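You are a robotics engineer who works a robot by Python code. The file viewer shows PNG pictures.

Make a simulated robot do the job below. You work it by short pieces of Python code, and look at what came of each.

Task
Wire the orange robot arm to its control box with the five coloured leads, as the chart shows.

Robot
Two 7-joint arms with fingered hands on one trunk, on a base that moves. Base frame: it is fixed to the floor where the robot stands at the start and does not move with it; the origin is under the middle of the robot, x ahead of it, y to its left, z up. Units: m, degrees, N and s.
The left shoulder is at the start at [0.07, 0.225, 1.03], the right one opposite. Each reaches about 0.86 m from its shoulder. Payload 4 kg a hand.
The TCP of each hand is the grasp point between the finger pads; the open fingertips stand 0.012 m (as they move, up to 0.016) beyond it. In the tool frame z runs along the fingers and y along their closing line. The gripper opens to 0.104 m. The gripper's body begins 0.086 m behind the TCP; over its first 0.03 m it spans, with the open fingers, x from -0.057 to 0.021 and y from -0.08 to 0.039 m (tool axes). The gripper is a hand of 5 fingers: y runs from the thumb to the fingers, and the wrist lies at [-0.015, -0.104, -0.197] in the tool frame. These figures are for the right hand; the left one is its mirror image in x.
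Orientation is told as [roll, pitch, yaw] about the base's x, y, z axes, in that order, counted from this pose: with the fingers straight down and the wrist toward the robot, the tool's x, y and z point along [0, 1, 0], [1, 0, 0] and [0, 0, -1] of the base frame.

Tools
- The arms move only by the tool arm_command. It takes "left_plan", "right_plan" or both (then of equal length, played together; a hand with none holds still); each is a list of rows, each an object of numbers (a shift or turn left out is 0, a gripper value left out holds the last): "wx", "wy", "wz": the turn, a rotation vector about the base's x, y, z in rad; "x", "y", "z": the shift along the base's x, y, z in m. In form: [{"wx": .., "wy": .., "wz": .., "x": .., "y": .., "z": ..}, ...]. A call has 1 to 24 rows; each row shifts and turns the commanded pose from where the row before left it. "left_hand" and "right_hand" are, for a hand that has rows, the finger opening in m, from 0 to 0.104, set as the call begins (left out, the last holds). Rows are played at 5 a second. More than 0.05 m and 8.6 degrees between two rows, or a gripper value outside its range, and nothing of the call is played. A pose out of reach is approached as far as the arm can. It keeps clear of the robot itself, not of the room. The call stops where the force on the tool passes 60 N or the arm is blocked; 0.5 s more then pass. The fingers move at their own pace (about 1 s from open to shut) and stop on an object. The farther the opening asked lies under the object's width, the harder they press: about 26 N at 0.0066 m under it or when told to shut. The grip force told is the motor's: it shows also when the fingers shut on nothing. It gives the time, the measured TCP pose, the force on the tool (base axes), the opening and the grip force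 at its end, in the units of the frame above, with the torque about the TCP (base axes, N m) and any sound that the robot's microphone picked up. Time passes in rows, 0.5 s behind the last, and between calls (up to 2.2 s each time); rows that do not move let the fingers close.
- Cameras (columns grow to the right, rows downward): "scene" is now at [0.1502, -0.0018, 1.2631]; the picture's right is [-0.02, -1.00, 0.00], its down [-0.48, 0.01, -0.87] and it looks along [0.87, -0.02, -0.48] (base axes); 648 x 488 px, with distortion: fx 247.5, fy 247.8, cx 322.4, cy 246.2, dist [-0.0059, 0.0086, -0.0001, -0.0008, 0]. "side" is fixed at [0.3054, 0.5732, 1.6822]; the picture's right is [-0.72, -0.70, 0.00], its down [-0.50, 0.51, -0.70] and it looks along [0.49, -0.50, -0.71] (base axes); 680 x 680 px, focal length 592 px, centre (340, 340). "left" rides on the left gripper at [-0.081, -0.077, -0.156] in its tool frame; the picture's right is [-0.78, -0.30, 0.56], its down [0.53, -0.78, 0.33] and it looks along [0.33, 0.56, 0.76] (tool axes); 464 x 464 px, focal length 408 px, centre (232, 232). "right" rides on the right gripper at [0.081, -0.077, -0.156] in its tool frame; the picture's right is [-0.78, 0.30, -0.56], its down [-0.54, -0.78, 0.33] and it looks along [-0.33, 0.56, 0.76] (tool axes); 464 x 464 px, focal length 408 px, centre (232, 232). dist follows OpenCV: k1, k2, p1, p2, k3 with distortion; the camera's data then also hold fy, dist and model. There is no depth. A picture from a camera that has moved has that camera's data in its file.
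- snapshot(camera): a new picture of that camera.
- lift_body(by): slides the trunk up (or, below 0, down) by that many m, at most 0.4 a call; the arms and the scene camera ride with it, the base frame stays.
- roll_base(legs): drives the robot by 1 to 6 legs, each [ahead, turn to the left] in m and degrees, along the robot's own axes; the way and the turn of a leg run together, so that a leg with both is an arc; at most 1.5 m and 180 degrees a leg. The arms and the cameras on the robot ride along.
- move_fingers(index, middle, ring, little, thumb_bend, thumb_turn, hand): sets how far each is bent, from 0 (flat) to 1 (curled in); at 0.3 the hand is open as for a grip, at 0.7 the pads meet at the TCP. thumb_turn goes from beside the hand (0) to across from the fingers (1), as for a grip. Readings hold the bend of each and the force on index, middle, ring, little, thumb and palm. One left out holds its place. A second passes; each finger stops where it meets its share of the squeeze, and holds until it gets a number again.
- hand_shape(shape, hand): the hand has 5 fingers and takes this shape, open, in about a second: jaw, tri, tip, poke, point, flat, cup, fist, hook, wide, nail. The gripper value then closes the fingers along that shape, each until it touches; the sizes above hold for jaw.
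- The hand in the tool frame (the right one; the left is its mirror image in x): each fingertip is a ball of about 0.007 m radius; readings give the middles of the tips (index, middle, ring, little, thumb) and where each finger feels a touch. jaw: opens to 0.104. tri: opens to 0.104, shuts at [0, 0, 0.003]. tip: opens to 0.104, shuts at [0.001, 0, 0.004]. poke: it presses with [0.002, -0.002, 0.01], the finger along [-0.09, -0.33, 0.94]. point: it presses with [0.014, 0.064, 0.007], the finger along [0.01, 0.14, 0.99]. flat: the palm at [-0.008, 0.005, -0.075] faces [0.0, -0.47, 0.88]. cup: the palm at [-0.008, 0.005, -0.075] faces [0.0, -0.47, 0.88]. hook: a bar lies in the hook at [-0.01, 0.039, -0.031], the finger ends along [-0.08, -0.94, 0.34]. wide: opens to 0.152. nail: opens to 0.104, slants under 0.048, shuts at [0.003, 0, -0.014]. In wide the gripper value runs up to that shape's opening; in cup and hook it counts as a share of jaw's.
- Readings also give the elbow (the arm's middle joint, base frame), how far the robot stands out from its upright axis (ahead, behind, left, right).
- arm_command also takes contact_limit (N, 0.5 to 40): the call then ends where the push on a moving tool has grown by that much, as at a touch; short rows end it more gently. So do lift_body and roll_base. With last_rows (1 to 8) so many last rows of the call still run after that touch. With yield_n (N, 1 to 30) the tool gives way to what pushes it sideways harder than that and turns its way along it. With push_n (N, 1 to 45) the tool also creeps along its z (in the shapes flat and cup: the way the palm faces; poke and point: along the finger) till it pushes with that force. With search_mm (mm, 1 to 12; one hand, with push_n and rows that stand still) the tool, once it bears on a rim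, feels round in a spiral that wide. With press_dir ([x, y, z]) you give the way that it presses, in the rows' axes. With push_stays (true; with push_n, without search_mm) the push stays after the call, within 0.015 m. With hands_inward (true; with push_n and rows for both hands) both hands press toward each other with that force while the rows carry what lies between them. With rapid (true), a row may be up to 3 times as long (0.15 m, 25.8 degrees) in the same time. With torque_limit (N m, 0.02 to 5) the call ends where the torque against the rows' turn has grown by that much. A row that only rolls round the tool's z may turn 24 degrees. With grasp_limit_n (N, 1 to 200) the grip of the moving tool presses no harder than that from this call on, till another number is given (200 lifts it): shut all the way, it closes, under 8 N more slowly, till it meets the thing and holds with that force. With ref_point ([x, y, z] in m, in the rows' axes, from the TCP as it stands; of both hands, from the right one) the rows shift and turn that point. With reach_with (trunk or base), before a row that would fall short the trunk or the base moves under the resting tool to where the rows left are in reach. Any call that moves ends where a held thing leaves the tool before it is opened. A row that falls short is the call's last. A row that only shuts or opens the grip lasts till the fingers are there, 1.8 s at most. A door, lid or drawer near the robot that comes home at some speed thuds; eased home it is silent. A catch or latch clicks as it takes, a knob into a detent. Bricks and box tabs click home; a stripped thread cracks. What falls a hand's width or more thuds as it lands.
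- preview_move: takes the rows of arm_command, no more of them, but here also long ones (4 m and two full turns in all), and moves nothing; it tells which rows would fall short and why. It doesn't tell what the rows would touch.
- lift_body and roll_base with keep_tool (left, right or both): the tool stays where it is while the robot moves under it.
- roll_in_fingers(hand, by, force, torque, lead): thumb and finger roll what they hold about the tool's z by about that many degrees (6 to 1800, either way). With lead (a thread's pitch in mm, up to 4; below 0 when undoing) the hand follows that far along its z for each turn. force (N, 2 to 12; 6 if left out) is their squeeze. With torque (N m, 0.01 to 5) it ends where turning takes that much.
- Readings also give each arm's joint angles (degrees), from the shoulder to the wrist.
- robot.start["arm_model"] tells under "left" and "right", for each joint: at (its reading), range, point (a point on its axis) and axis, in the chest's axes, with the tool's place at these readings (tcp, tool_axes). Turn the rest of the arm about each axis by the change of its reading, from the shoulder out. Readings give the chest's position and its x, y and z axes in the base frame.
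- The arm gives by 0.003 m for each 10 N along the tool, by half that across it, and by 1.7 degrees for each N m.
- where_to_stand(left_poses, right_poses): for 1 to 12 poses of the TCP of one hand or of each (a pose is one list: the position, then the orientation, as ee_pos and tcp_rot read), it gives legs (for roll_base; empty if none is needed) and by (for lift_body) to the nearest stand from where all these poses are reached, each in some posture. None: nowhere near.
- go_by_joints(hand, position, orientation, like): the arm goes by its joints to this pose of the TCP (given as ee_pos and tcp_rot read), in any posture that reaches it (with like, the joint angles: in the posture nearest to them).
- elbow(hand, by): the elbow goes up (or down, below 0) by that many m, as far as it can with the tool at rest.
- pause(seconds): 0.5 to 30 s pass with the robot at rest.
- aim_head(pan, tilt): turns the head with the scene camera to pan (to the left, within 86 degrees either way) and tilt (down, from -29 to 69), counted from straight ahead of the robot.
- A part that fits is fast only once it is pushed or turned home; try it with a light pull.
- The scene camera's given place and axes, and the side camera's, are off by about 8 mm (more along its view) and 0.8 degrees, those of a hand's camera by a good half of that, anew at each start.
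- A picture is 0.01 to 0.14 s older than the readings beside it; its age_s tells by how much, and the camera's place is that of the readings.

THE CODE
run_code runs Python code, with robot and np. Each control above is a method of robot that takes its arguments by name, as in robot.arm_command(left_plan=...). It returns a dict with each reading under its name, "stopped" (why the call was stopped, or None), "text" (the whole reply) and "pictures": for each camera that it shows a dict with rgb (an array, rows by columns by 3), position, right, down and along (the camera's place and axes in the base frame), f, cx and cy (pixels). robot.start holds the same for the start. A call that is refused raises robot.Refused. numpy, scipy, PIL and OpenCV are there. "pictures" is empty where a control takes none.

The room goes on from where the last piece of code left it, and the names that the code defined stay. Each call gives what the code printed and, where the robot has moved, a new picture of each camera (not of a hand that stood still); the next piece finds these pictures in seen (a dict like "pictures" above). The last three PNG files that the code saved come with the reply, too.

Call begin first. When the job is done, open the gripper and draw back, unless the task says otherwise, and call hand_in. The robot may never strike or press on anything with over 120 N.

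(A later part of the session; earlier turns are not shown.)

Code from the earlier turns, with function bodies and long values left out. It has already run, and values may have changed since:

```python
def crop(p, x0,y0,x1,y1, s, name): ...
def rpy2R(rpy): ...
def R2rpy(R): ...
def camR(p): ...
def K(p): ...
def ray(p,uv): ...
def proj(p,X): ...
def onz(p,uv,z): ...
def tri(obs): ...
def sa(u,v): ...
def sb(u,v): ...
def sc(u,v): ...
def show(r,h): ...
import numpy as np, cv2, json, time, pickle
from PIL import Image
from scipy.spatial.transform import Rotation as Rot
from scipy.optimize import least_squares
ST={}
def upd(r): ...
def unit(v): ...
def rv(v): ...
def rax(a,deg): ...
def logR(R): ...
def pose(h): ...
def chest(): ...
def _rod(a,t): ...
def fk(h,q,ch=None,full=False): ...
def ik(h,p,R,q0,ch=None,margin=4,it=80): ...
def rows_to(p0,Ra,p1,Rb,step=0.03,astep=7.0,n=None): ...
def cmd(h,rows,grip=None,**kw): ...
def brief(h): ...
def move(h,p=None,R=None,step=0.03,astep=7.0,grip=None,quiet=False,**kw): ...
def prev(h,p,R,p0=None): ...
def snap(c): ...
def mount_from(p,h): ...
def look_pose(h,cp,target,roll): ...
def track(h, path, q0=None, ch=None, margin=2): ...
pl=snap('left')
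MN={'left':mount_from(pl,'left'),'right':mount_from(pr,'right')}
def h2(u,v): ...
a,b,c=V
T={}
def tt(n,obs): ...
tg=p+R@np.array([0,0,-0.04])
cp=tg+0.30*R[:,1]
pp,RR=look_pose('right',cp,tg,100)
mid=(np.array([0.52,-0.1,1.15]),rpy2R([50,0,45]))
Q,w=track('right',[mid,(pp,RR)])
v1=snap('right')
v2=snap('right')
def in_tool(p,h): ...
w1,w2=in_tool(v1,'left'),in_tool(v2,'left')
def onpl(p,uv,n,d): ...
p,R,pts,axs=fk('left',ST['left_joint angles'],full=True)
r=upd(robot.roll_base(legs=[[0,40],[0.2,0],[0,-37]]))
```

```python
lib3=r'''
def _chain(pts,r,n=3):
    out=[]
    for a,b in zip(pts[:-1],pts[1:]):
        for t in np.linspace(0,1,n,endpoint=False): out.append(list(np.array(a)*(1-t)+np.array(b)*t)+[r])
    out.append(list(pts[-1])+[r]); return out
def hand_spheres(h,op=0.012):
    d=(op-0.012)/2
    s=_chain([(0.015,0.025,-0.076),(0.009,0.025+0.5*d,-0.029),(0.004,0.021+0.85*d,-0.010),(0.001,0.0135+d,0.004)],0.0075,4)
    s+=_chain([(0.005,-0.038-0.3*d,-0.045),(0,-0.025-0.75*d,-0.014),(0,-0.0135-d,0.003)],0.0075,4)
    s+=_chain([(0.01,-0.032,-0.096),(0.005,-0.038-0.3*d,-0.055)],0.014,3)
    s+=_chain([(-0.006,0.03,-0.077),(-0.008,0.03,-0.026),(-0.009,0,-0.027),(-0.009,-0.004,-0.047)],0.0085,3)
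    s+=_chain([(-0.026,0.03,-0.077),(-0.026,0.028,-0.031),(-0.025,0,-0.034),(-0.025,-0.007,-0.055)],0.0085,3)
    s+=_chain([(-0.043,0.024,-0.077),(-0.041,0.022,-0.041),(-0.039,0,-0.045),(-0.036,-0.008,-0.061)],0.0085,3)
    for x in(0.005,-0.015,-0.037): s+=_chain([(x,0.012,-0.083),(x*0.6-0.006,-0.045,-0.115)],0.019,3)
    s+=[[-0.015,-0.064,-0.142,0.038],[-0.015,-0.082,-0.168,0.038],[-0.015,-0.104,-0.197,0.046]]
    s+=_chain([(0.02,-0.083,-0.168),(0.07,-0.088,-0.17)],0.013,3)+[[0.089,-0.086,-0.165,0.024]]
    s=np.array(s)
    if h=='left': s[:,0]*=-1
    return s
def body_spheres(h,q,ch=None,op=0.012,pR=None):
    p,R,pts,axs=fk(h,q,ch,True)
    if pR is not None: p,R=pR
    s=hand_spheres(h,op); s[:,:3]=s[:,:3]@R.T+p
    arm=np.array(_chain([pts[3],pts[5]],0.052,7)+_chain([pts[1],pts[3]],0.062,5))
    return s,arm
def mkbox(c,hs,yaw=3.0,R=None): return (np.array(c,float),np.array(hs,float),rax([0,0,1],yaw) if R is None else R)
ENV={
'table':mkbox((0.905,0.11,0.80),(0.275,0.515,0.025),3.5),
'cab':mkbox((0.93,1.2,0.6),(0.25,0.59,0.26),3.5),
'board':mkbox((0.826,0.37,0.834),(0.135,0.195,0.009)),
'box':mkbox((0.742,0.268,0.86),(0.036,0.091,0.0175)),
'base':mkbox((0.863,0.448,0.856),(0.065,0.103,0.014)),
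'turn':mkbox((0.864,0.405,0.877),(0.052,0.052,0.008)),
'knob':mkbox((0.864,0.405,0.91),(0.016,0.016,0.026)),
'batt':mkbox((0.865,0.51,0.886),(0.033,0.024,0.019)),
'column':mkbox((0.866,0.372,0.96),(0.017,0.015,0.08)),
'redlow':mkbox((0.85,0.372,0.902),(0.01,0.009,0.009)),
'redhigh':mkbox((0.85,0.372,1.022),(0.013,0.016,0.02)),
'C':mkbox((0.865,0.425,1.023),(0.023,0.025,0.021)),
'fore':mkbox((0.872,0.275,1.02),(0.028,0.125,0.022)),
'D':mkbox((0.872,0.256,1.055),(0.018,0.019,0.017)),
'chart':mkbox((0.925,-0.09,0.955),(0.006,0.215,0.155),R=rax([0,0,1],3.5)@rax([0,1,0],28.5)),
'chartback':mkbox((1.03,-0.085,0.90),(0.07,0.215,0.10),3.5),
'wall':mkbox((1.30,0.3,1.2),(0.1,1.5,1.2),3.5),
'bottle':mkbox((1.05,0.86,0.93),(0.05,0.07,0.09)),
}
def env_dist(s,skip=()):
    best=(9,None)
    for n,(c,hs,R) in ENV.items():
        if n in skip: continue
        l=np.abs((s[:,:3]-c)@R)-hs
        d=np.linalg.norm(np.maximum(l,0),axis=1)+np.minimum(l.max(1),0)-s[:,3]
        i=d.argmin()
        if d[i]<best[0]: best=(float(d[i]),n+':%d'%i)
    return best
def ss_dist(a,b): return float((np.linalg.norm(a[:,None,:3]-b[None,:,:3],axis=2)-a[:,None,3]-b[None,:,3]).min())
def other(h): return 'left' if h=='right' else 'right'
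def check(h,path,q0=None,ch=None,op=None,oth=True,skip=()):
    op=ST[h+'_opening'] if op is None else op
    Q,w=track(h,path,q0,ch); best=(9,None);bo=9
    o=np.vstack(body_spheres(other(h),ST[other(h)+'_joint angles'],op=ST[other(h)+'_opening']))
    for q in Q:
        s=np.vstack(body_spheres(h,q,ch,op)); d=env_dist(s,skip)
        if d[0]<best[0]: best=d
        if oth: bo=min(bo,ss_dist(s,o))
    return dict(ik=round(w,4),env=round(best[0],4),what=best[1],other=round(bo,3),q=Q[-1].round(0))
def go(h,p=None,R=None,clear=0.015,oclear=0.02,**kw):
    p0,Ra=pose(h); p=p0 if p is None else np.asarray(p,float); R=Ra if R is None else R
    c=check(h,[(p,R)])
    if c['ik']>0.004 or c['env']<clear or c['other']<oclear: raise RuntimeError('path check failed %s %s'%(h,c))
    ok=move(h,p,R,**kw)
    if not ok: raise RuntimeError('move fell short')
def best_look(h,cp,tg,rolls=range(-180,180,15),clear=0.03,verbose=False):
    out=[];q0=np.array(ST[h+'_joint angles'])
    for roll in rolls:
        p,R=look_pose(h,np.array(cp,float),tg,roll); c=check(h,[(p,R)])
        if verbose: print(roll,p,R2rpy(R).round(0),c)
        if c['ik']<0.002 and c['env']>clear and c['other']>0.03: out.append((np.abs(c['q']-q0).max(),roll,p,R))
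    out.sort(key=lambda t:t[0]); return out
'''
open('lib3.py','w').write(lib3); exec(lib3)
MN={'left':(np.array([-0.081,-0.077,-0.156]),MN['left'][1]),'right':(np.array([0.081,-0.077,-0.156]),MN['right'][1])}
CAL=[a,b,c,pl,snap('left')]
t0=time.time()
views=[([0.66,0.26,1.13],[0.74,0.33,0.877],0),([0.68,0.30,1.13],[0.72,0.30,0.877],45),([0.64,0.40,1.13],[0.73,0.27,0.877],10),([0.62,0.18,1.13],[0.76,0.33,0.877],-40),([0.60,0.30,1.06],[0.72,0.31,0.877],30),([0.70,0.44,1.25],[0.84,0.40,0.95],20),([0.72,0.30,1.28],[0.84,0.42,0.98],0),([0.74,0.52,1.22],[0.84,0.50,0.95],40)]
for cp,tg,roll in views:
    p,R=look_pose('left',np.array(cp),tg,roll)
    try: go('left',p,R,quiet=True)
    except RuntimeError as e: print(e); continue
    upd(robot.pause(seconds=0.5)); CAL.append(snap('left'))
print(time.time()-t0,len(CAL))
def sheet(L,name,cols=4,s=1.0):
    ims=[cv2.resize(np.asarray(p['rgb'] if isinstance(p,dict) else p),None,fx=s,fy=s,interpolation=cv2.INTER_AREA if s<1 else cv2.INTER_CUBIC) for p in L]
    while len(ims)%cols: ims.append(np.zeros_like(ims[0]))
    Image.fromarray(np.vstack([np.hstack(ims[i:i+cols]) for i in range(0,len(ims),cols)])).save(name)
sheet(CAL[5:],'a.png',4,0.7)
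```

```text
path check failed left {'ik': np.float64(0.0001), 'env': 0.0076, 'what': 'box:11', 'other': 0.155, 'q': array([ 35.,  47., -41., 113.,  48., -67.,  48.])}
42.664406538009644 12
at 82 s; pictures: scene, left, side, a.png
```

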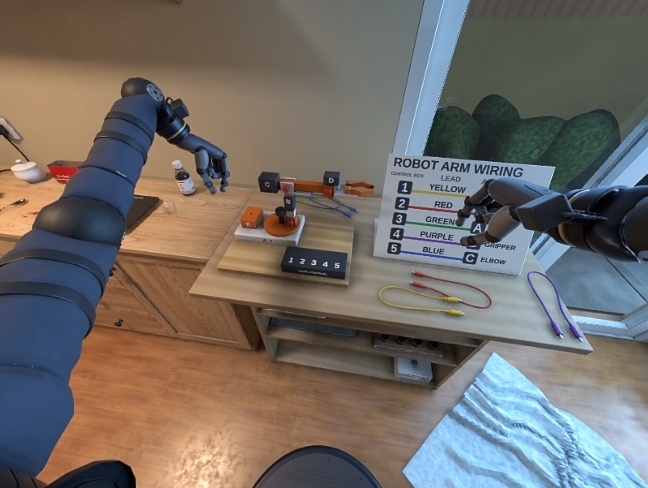

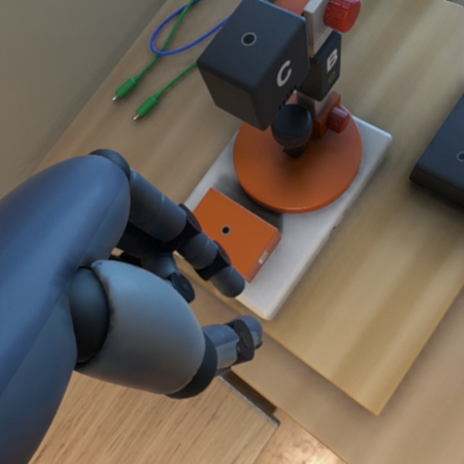

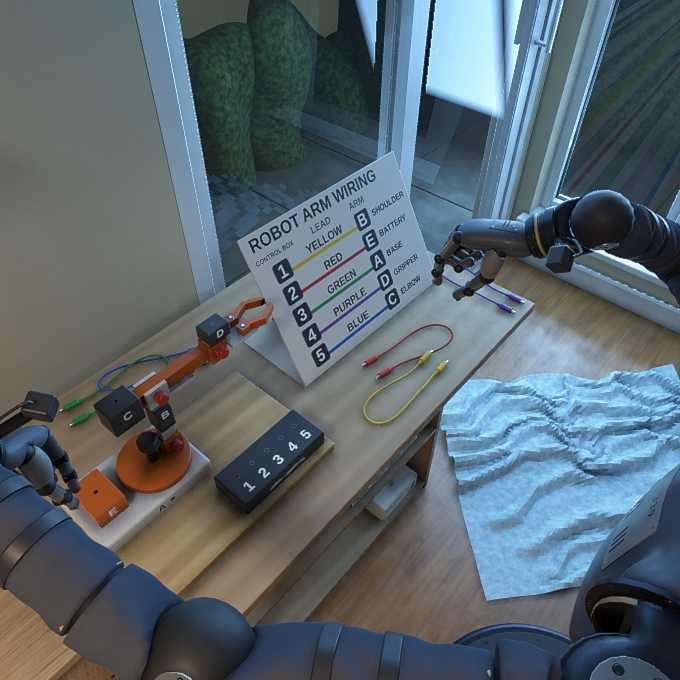

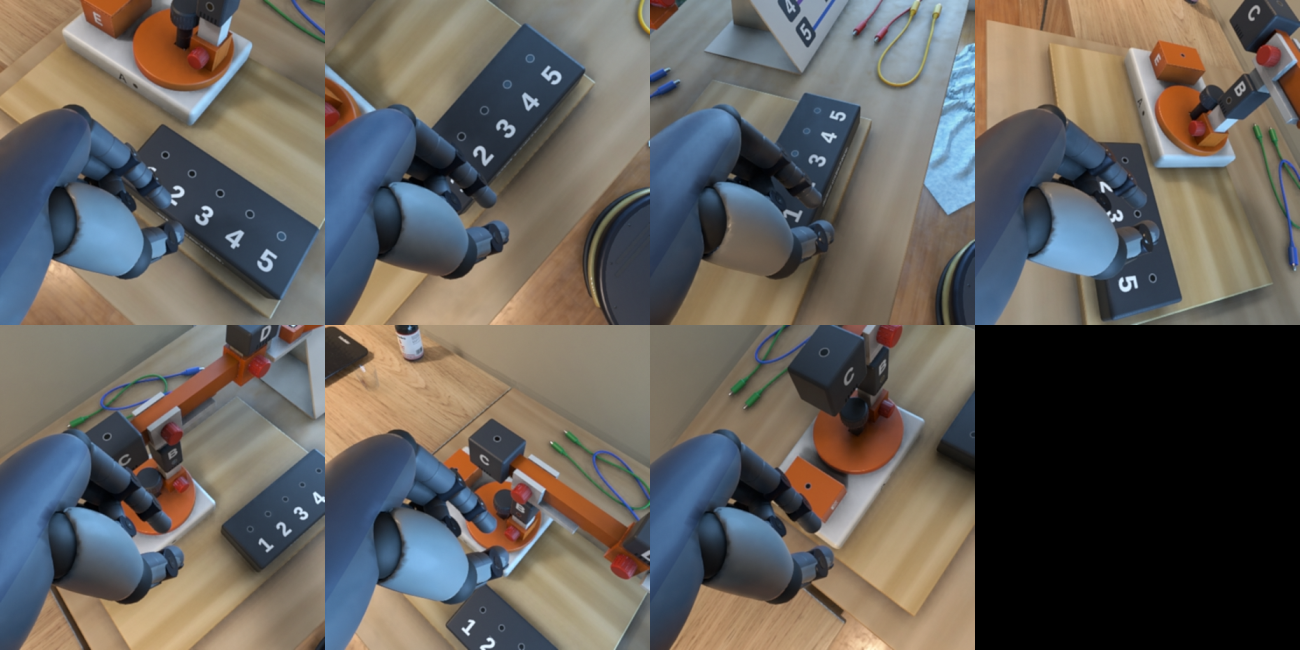

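```python
go('left',[0.60,0.58,1.12],rpy2R([-10,-20,-10]),quiet=True)
CALR=[]
views=[([0.62,0.16,1.14],[0.76,0.22,0.877]),([0.66,0.28,1.15],[0.73,0.24,0.877]),([0.58,0.25,1.10],[0.75,0.26,0.877]),([0.70,0.12,1.14],[0.73,0.27,0.877]),([0.62,0.34,1.14],[0.80,0.33,0.89]),([0.72,0.22,1.30],[0.85,0.28,1.0]),([0.76,0.32,1.32],[0.86,0.30,1.02]),([0.70,0.14,1.26],[0.86,0.30,1.0])]
for i,(cp,tg) in enumerate(views):
    o=best_look('right',cp,tg,rolls=range(-120,121,30),clear=0.02)
    if not o: print('none',i); continue
    _,roll,p,R=o[min(i%2,len(o)-1)]
    go('right',p,R,quiet=True); upd(robot.pause(seconds=0.5)); CALR.append(snap('right')); print(i,roll,ST['right_joint angles'])
sheet(CALR,'a.png',4,0.7)
```

```text
0 0 [50.4, 24.7, -52.1, 110.6, 43.0, -75.7, 74.4]
1 0 [64.0, 5.1, -63.0, 95.6, 38.9, -100.7, 106.6]
2 0 [57.6, 15.1, -75.8, 109.8, 14.8, -81.5, 113.6]
3 90 [49.7, 24.8, -51.3, 105.0, 56.6, -66.6, 112.6]
4 -30 [73.9, 1.9, -76.5, 87.3, 37.1, -79.1, 86.3]
5 0 [81.8, 11.4, -56.6, 78.1, 64.9, -79.2, 67.5]
6 -30 [96.3, -7.1, -65.5, 47.7, 67.1, -85.2, 68.2]
7 30 [72.0, 25.0, -58.6, 94.3, 62.9, -55.3, 82.0]
at 102 s; pictures: scene, right, left, side, a.png
```

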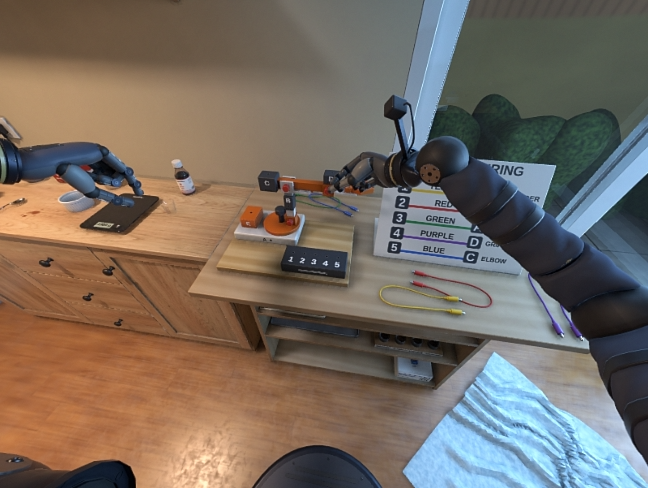

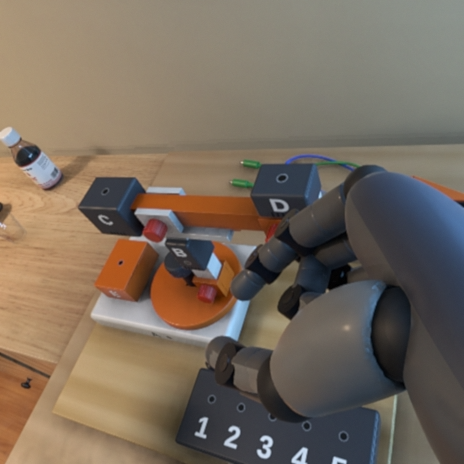

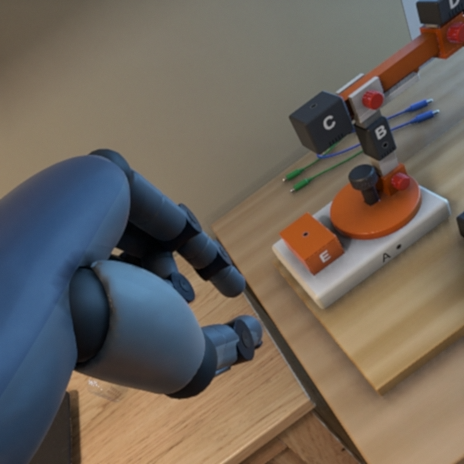

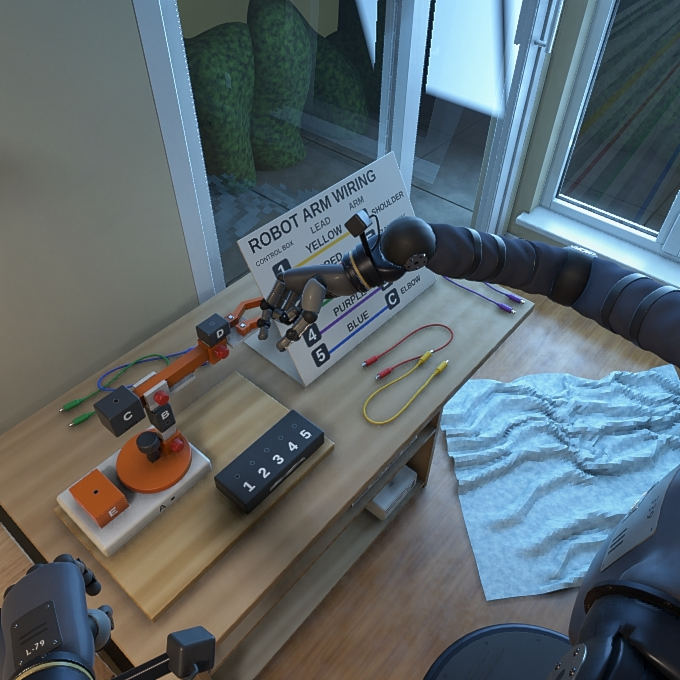

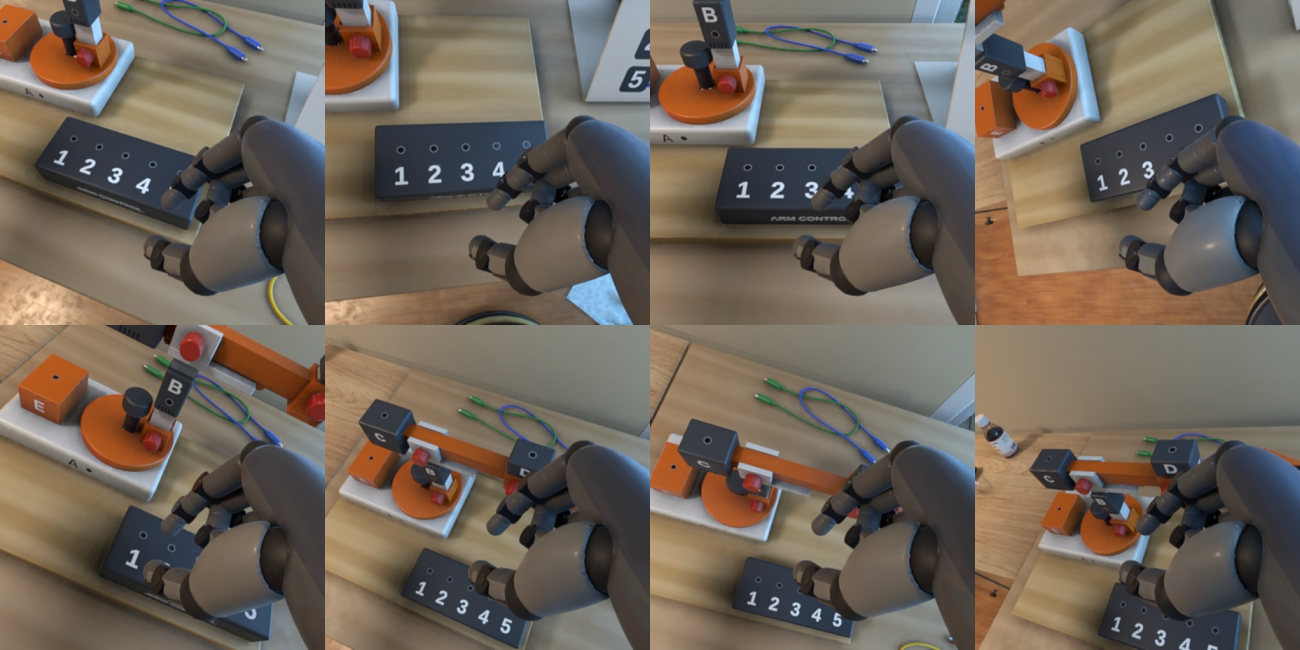

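```python
D0=tri([(CALR[5],((532-325)/0.7,(454-325)/0.7)),(CALR[7],(282,177))]);print(D0)
C0=tri([(CAL[-1],(249,39)),(CALR[7],(105,191)),(b,h2(450,109))]);print(C0)
E0=tri([(CAL[-1],(226,230)),(CALR[7],(121,263)),(a,h2(89,175))]);print(E0)
SK={'A':T['A'],'B':T['B'],'C':C0[0],'D':D0[0],'E':E0[0]}
for i in range(5): SK[str(i+1)]=T['s1']+(T['s5']-T['s1'])*i/4
NRM={k:np.array([0,0,1.]) for k in SK}; NRM['A']=NRM['B']=-unit([1,0.045,0])
def ring_find(p,X,n,search=12,kind='ring',ri=0.0027,ro=0.0039):
    uv=proj(p,X); H,W=p['rgb'].shape[:2]
    if not(8<uv[0]<W-8 and 8<uv[1]<H-8) or (X-p['position'])@p['along']<0.05: return None
    cs=n@unit(p['position']-X)
    if cs<0.3: return None
    e1=unit(np.cross(n,[0.3,0.9,0.1]));e2=np.cross(n,e1)
    J=np.array([proj(p,X+1e-3*e1)-uv,proj(p,X+1e-3*e2)-uv]).T/1e-3
    U=4; rad=int(np.ceil(np.linalg.svd(J)[1][0]*0.0058))
    g=(np.arange(-rad*U,rad*U+1))/U; gx,gy=np.meshgrid(g,g); L=np.linalg.norm(np.einsum('ij,jkl->ikl',np.linalg.inv(J),np.array([gx,gy])),axis=0)
    if kind=='ring': tp=np.where(L<ri,-0.5,np.where(L<ro,1.0,0.0))
    else: tp=np.where(L<ri,-1.0,0.0)
    tp=cv2.GaussianBlur(tp.astype(np.float32),(0,0),0.8*U)
    im=np.asarray(p['rgb']).astype(np.float32).mean(2)
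    s=(rad+search)*U; g=np.arange(-s,s+1)/U; mx,my=np.meshgrid(uv[0]+g,uv[1]+g)
    pa=cv2.remap(im,mx.astype(np.float32),my.astype(np.float32),cv2.INTER_CUBIC,borderMode=cv2.BORDER_REPLICATE)
    m=cv2.matchTemplate(pa,tp,cv2.TM_CCOEFF_NORMED); j,i=np.unravel_index(m.argmax(),m.shape)
    di=dj=0
    if 0<i<m.shape[1]-1 and 0<j<m.shape[0]-1:
        di=0.5*(m[j,i-1]-m[j,i+1])/(m[j,i-1]-2*m[j,i]+m[j,i+1]); dj=0.5*(m[j-1,i]-m[j+1,i])/(m[j-1,i]-2*m[j,i]+m[j+1,i])
    return uv+np.array([i+di,j+dj])/U-search, float(m.max())
def patch(p,uv,r=12,s=4,mark=True):
    g=(np.arange(-r*s,r*s))/s; mx,my=np.meshgrid(uv[0]+g,uv[1]+g)
    im=cv2.remap(np.asarray(p['rgb']),mx.astype(np.float32),my.astype(np.float32),cv2.INTER_CUBIC)
    if mark: cv2.circle(im,(r*s,r*s),1,(255,0,0),-1)
    return im
ALL=CAL+CALR; OBS=[]
for p in ALL:
    for k,X in SK.items():
        f=ring_find(p,X,NRM[k],kind='dot' if k in 'AE' else 'ring')
        if f and f[1]>0.6: OBS.append((p,k,f[0],f[1]))
ims=[]
for i,(p,k,uv,s) in enumerate(OBS):
    im=patch(p,uv,10,4); cv2.putText(im,f"{i}:{k} {s:.2f}",(1,10),0,0.35,(255,255,0),1); ims.append(im)
sheet(ims,'a.png',14); print(len(OBS))
```

```text
(array([0.8763, 0.2472, 1.0556]), [[-0.6, 0.6], [0.4, -0.8]])
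(array([0.8657, 0.4231, 1.042 ]), [[1.5, 4.7], [-2.5, -5.0], [5.0, 3.0]])
(array([0.8599, 0.5008, 0.9022]), [[2.9, 3.3], [-3.0, -3.8], [5.7, 3.0]])
98
at 102 s; pictures: a.png
```

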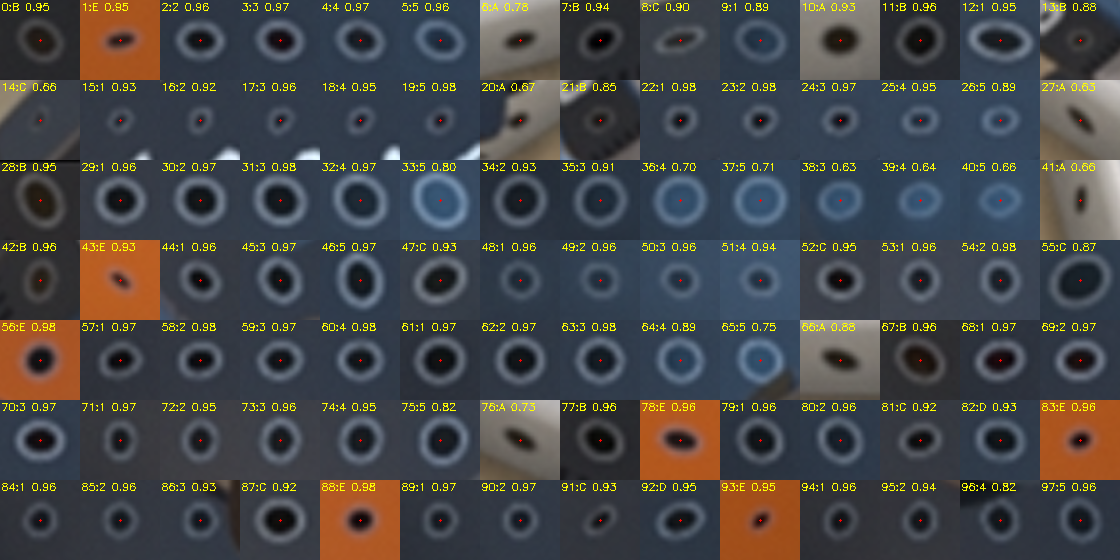

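```python
def corr(p,c):
    q=dict(p); Rc=Rot.from_matrix(camR(p)).as_matrix(); q['position']=np.array(p['position'])+Rc@c[:3]; R=Rc@rv(c[3:6])
    q['right'],q['down'],q['along']=R.T; return q
keys=list(SK)
def pj(p,X):
    c=(X-p['position'])@camR(p); return np.array([p['cx'],p['cy']])+p['f']*c[:2]/c[2]
def res(x,obs):
    out=[];cache={}
    for p,k,uv,s in obs:
        if p['id'] not in cache: cache[p['id']]=corr(p,x[:6] if p['cam']=='left' else x[6:12])
        i=keys.index(k); out.append(pj(cache[p['id']],x[12+3*i:15+3*i])-uv)
    return np.r_[np.concatenate(out),x[:12]/np.array([.005]*3+[.01]*3+[.005]*3+[.01]*3)*0.3]
x0=np.r_[np.zeros(12),np.concatenate([SK[k] for k in keys])]
sol=least_squares(res,x0,args=(OBS,),loss='soft_l1',x_scale=0.001)
e=res(sol.x,OBS)[:-12].reshape(-1,2); print('rms',e.std(), sol.x[:6],sol.x[6:12])
for p in ALL:
    ii=[i for i,o in enumerate(OBS) if o[0] is p]; print(p['id'],p['cam'],len(ii),e[ii].mean(0).round(2),e[ii].std(0).round(2), (mount_from(p,p['cam'])[0]-MN[p['cam']][0])*1000)
for i,k in enumerate(keys): print(k,sol.x[12+3*i:15+3*i])
```

```text
rms 0.7417558285183065 [-0.002   0.0014  0.001  -0.005   0.0138  0.0025] [-0.0047 -0.0032  0.0005  0.003   0.0016 -0.0086]
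4 left 6 [-1.02 -1.42] [0.58 0.45] [-1.3749 -2.1284  1.2331]
5 left 4 [-0.33 -1.22] [0.42 0.34] [ 0.3756 -2.6598  1.1378]
6 left 3 [0.51 0.5 ] [0.08 0.02] [-0.5966 -0.2106  1.5358]
0 left 7 [0.01 0.34] [0.17 0.21] [-0.066   0.1584  0.2   ]
9 left 7 [ 0.04 -0.28] [0.16 0.11] [ 0.7006 -0.2198  0.3983]
10 left 7 [0.05 0.93] [0.18 0.25] [-0.5941 -0.0201  1.1116]
11 left 4 [-0.29 -0.18] [0.16 0.35] [-1.8519 -0.389  -0.4768]
12 left 3 [-0.57 -0.13] [0.1  0.13] [-0.8518 -0.6917  0.4143]
13 left 6 [ 0.49 -0.37] [0.17 0.53] [ 1.3649 -1.1146  2.1117]
14 left 5 [0.49 0.26] [0.42 0.16] [1.2227 0.6716 0.9224]
15 left 3 [0.03 0.52] [0.03 0.22] [-0.6427  1.39    0.6813]
16 left 2 [0.51 1.34] [0.18 0.73] [-1.607   1.3009  1.2632]
17 right 4 [-1.25  0.95] [0.15 0.12] [-0.6516  0.7971  0.0346]
18 right 5 [0.3  0.45] [0.18 0.26] [1.7556 0.7182 1.1068]
19 right 5 [1.42 0.13] [0.27 0.18] [ 0.6683 -0.5234 -0.1728]
20 right 5 [ 0.05 -0.49] [0.38 0.17] [ 0.7358 -0.2141 -0.4864]
21 right 5 [-1.08 -0.64] [0.23 0.09] [-1.122  -0.7523  0.7513]
22 right 6 [1.   0.74] [0.45 0.4 ] [ 0.3208 -0.1064  2.5072]
23 right 4 [-1.08 -0.69] [0.38 0.38] [ 0.2269 -1.9024  0.1722]
24 right 7 [ 0.01 -0.22] [0.18 0.24] [-1.8205 -2.4522  0.06  ]
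A [0.798  0.4196 0.8557]
B [0.85   0.3703 0.9544]
C [0.8642 0.4246 1.0423]
D [0.8771 0.2521 1.0592]
E [0.8595 0.5012 0.9016]
1 [0.7488 0.3311 0.8731]
2 [0.7507 0.2993 0.8731]
3 [0.7527 0.2675 0.8728]
4 [0.7545 0.2354 0.8732]
5 [0.7563 0.2036 0.8733]
at 102 s; pictures: none, as the robot has not moved
```

```python
# mean mount rotation
for h in('left','right'):
    Rs=[mount_from(p,h)[1] for p in ALL if p['cam']==h]; Rm=Rot.from_matrix(np.array(Rs)).mean().as_matrix()
    print(h,'rot scatter deg',np.degrees(np.array([logR(R@Rm.T) for R in Rs])).std(0), np.mean([mount_from(p,h)[0] for p in ALL if p['cam']==h],0))
    MN[h]=(MN[h][0],Rm)
def mixed(p,lp,lr):
    h=p['cam'];t=np.array(p['st'][h+'_ee_pos']);R=rpy2R(p['st'][h+'_tcp_rot']);mt,mR=MN[h]
    Rg=Rot.from_matrix(camR(p)).as_matrix()@mR.T; tg=np.array(p['position'])-Rg@mt
    Rm=rv(lr*logR(R@Rg.T))@Rg; tm=tg+lp*(t-tg); q=dict(p); q['position']=tm+Rm@mt; q['right'],q['down'],q['along']=(Rm@mR).T; return q
for lp,lr in[(0,0),(0.5,0),(0,0.5),(0.5,0.5),(1,1),(0.25,0.25),(-0.25,-0.25)]:
    mp={p['id']:mixed(p,lp,lr) for p in ALL}; ob=[(mp[p['id']],k,uv,s) for p,k,uv,s in OBS]
    so=least_squares(res,sol.x,args=(ob,),x_scale=0.001); print(lp,lr,res(so.x,ob)[:-12].std().round(3),so.x[:12],so.x[-3:])
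```

```text
left rot scatter deg [0.0604 0.0363 0.0536] [-0.0813 -0.0773 -0.1551]
right rot scatter deg [0.0494 0.0659 0.083 ] [ 0.081  -0.0776 -0.1555]
0 0 0.739 [-0.002   0.0013  0.0011 -0.005   0.0136  0.0026 -0.0046 -0.0034  0.0005  0.0024  0.0014 -0.0084] [0.7563 0.2036 0.8733]
0.5 0 0.467 [-0.0008  0.0012  0.0009 -0.0054  0.0106  0.0047 -0.0057 -0.0047 -0.0005 -0.0022  0.0028 -0.0073] [0.756  0.204  0.8737]
0 0.5 0.725 [-0.0021  0.0016  0.0013 -0.0041  0.0141  0.0025 -0.005  -0.0032  0.0005  0.0031  0.0026 -0.0086] [0.7563 0.2036 0.8734]
0.5 0.5 0.454 [-0.0009  0.0015  0.0011 -0.0046  0.011   0.0047 -0.0061 -0.0045 -0.0006 -0.0015  0.004  -0.0076] [0.7561 0.204  0.8738]
1 1 0.598 [ 0.0002  0.0016  0.001  -0.0041  0.0084  0.0068 -0.0075 -0.0055 -0.0018 -0.0053  0.0067 -0.0068] [0.7558 0.2044 0.8742]
0.25 0.25 0.561 [-0.0014  0.0014  0.0011 -0.0048  0.0123  0.0036 -0.0053 -0.0039 -0.      0.0004  0.0027 -0.008 ] [0.7562 0.2038 0.8736]
-0.25 -0.25 0.949 [-0.0026  0.0013  0.0011 -0.0051  0.0149  0.0015 -0.0039 -0.0028  0.0011  0.0045  0.     -0.0087] [0.7564 0.2034 0.8731]
at 102 s; pictures: none, as the robot has not moved
```

```python
mp={p['id']:mixed(p,0.55,0.5) for p in ALL}; ids=[p['id'] for p in ALL]
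def res2(x):
    out=[];cache={};n0=12+3*len(keys)
    for j,p in enumerate(ALL):
        cache[p['id']]=corr(mp[p['id']],(x[:6] if p['cam']=='left' else x[6:12])+x[n0+6*j:n0+6*j+6])
    for p,k,uv,s in OBS:
        i=keys.index(k); out.append((pj(cache[p['id']],x[12+3*i:15+3*i])-uv)/0.15)
    return np.r_[np.concatenate(out),x[:12]/np.array(([.003]*3+[.006]*3)*2),x[n0:]/np.array(([.00055]*3+[.0008]*3)*len(ALL))]
so=least_squares(res2,np.r_[sol.x,np.zeros(6*len(ALL))],x_scale=0.001,max_nfev=20)
cov=np.linalg.inv(so.jac.T@so.jac); sd=np.sqrt(np.diag(cov))
print('px rms',so.fun[:2*len(OBS)].std()*0.15,so.x[:12],sd[:12])
CORR={'left':so.x[:6].copy(),'right':so.x[6:12].copy()}
for i,k in enumerate(keys): SK[k]=so.x[12+3*i:15+3*i].copy(); print(k,SK[k],sd[12+3*i:15+3*i]*1000)
def cal(p):
    if p['cam'] in CORR: return corr(mixed(p,0.55,0.5),CORR[p['cam']])
    return p
def toolcam(p):
    h=p['cam'];q=dict(p);q['position']=MN[h][0];q['right'],q['down'],q['along']=MN[h][1].T; return corr(q,CORR[h])
def tpose(p):
    # best tool pose at the time of a hand picture
    h=p['cam'];q=mixed(p,0.55,0.5);R=camR(q)@MN[h][1].T; return q['position']-R@MN[h][0],R
def shot(c): return cal(snap(c)) 
ims=[]
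for p in (CAL[-1],CALR[-1]):
    q=toolcam(p); im=cv2.resize(np.asarray(p['rgb']),None,fx=3,fy=3,interpolation=cv2.INTER_CUBIC)
    for t in np.array(p['st'][p['cam']+'_fingertips'])[[0,4]]:
        uv=proj(q,t); rr=0.007*q['f']/np.linalg.norm(t-q['position']); cv2.circle(im,tuple(((uv+0.5)*3).astype(int)),int(rr*3),(255,0,0),1)
    ims.append(im[750:1150,550:850])
sheet(ims,'a.png',2,1.5)
o=best_look('right',[0.68,-0.10,1.06],[0.76,-0.10,0.83],rolls=range(-120,121,30),clear=0.02)
go('right',[0.65,0.05,1.08],rpy2R([10,-10,10]),quiet=True)
go('right',[0.74,-0.10,0.90],rpy2R([0,0,0]),quiet=True); upd(robot.pause(seconds=0.5)); g1=shot('right')
go('right',[0.72,-0.17,0.88],rpy2R([25,0,0]),quiet=True); upd(robot.pause(seconds=0.5)); g2=shot('right')
crop(g1,0,0,464,464,2,'b.png');crop(g2,0,0,464,464,2,'c.png')
```

```text
px rms 0.05568791010503639 [-0.0004  0.0009  0.0002 -0.0057  0.0098  0.0048 -0.0036 -0.0029 -0.0007  0.0027 -0.0029 -0.0064] [0.0004 0.0004 0.0006 0.0009 0.0009 0.0013 0.0005 0.0005 0.0006 0.001  0.0011 0.0013]
A [0.7985 0.4202 0.856 ] [0.3423 0.3128 0.5374]
B [0.8507 0.3704 0.9551] [0.3432 0.3006 0.4912]
C [0.8638 0.4242 1.0433] [0.3383 0.34   0.5013]
D [0.8742 0.2497 1.0635] [0.5711 0.4121 0.7483]
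E [0.8592 0.502  0.9033] [0.3754 0.3815 0.5444]
1 [0.7483 0.3313 0.8742] [0.2852 0.2836 0.4866]
2 [0.7502 0.2994 0.8742] [0.2914 0.2873 0.4894]
3 [0.7522 0.2675 0.8741] [0.3018 0.2961 0.4902]
4 [0.754  0.2356 0.8742] [0.3182 0.3131 0.4954]
5 [0.756  0.2038 0.8743] [0.3376 0.3318 0.5059]
at 109 s; pictures: scene, right, side, a.png, b.png, c.png
```

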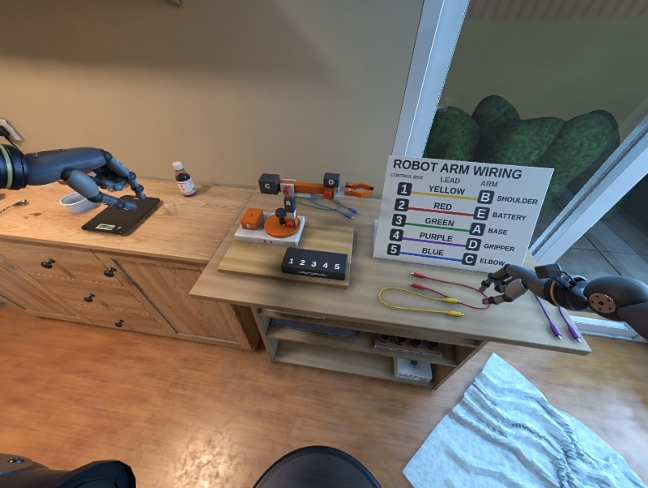

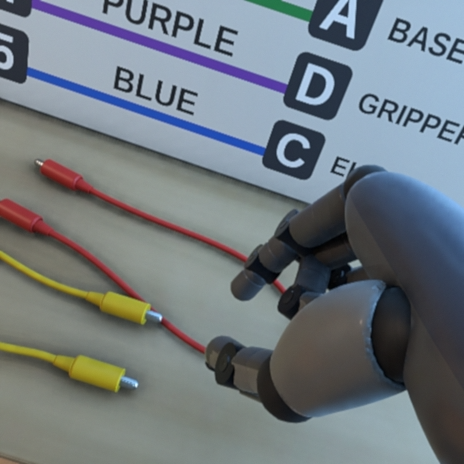

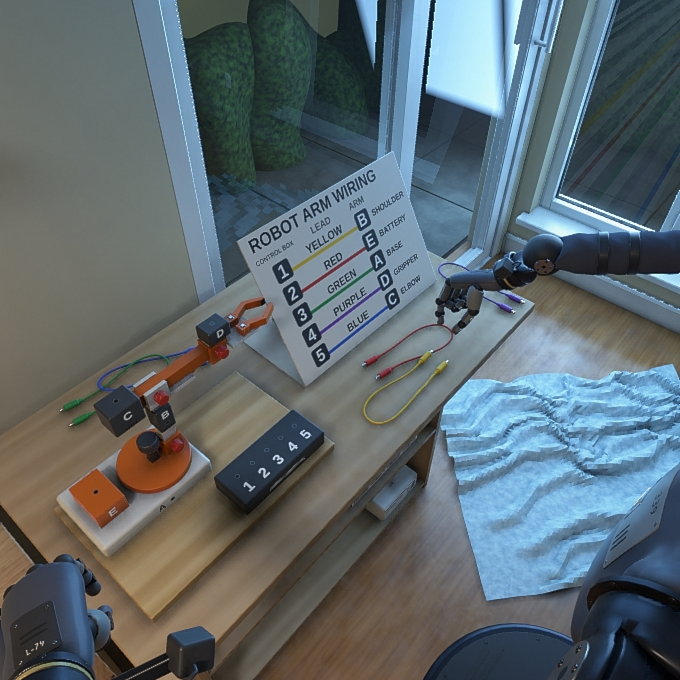

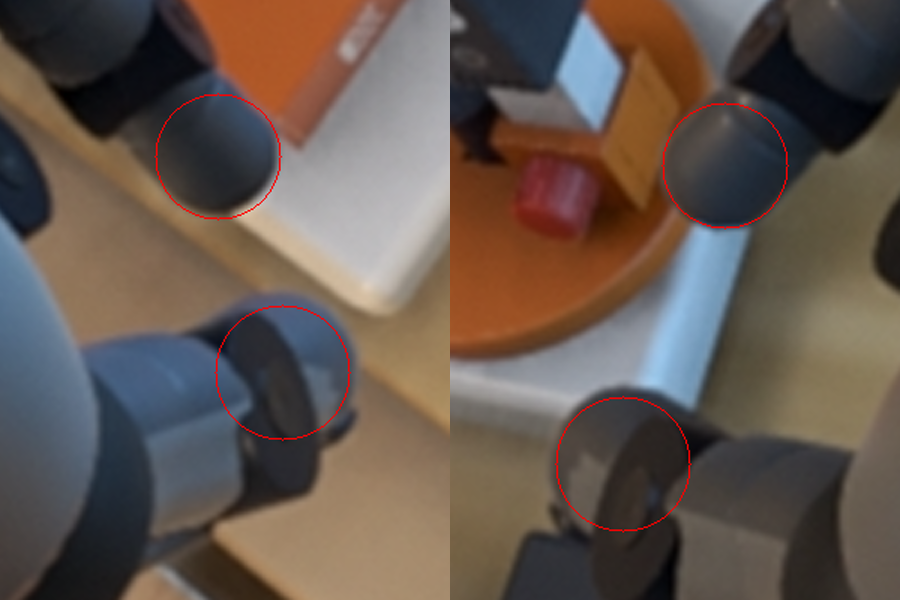

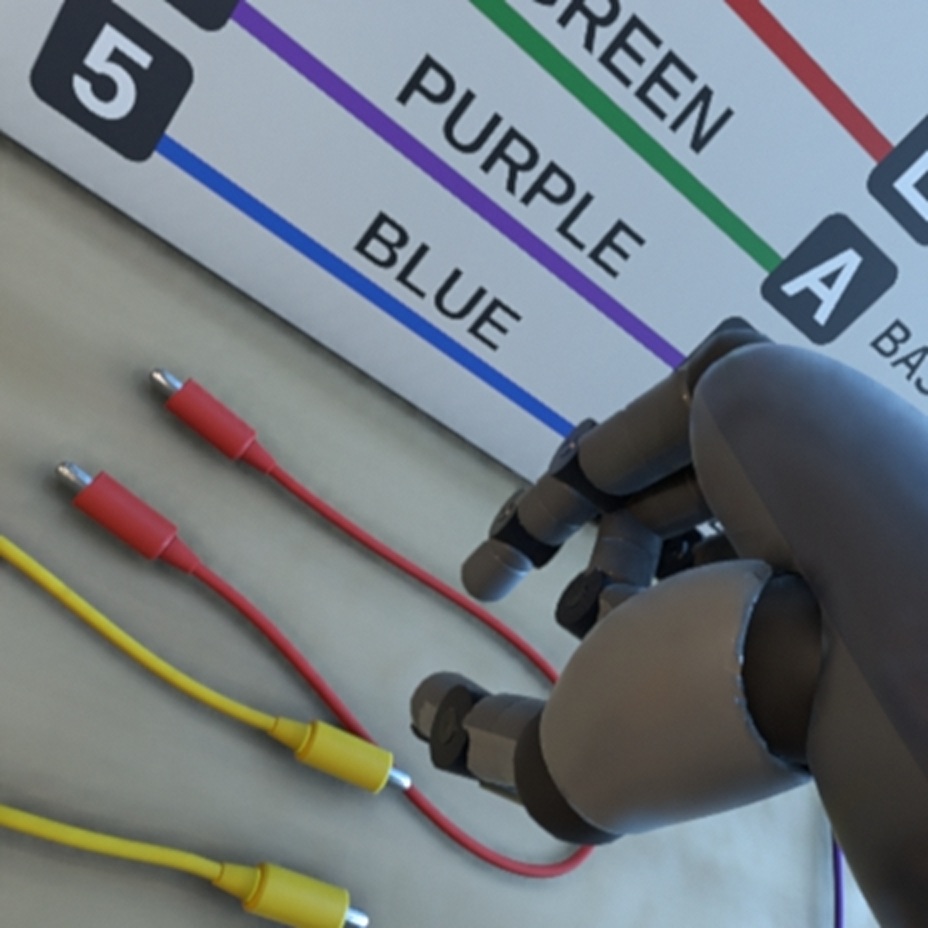

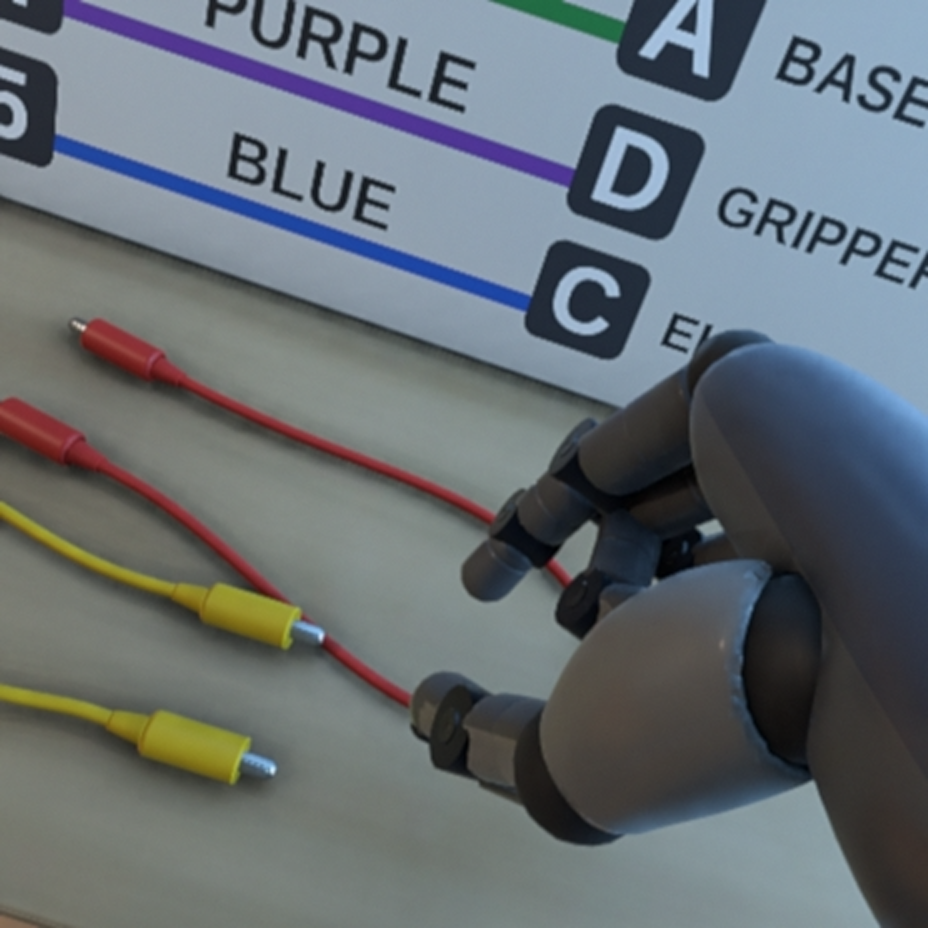

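```python
pts={}
for n,u1,u2 in [('y tip',(409,783),(324,637)),('y front',(384,772),(293,628)),('y rear',(303,738),(207,603)),('y relief',(274,727),(174,593)),
 ('y2 tip',(368,921),(276,770)),('y2 front',(343,912),(243,760)),('y2 rear',(254,886),(147,734)),('y2 relief',(218,873),(110,718)),
 ('r tip',(152,374),(70,322)),('r rear',(245,445),(154,365)),('r relief',(272,467),(183,380)),('r2 rear',(165,543),(73,448)),('r2 relief',(195,568),(100,462))]:
    X,e=tri([(g1,h2(*u1)),(g2,h2(*u2))]);pts[n]=X;print(n,X,e)
for k in('y','y2'):
    print([round(np.linalg.norm(pts[k+' '+a]-pts[k+' '+b])*1000,1) for a,b in[('tip','front'),('front','rear'),('rear','relief')]])
d=np.linalg.norm(pts['y2 front']-g2['position']);print('dia',23.0*d/408, 'pin',10*d/408)
crop(g2,50,270,180,400,7,'a.png'); crop(g1,10,170,150,310,7,'b.png')
```

```text
y tip [ 0.7219 -0.1332  0.8287] [[-0.5, 0.7], [0.4, -0.7]]
y front [ 0.7212 -0.124   0.8288] [[-0.7, 1.0], [0.6, -1.0]]
y rear [ 0.7202 -0.0977  0.8255] [[-0.8, 1.1], [0.7, -1.1]]
y relief [ 0.7191 -0.0881  0.8265] [[-0.8, 1.1], [0.7, -1.1]]
y2 tip [ 0.6845 -0.1359  0.8266] [[-0.6, 1.1], [0.7, -1.1]]
y2 front [ 0.6839 -0.1271  0.8278] [[-0.9, 1.5], [0.9, -1.5]]
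y2 rear [ 0.6815 -0.101   0.8261] [[-0.9, 1.5], [1.0, -1.4]]
y2 relief [ 0.6814 -0.0904  0.8267] [[-0.5, 0.8], [0.5, -0.7]]
r tip [ 0.794  -0.0084  0.8261] [[-0.4, 0.4], [0.3, -0.4]]
r rear [ 0.7897 -0.0422  0.8266] [[-0.8, 0.8], [0.5, -0.9]]
r relief [ 0.789  -0.053   0.8252] [[-0.7, 0.8], [0.5, -0.8]]
r2 rear [ 0.7503 -0.0369  0.8263] [[-0.6, 0.7], [0.5, -0.7]]
r2 relief [ 0.7481 -0.0474  0.8277] [[-0.2, 0.2], [0.2, -0.2]]
[np.float64(9.2), np.float64(26.5), np.float64(9.7)]
[np.float64(8.9), np.float64(26.3), np.float64(10.6)]
dia 0.013234613389602445 pin 0.005754179734609758
at 109 s; pictures: a.png, b.png
```

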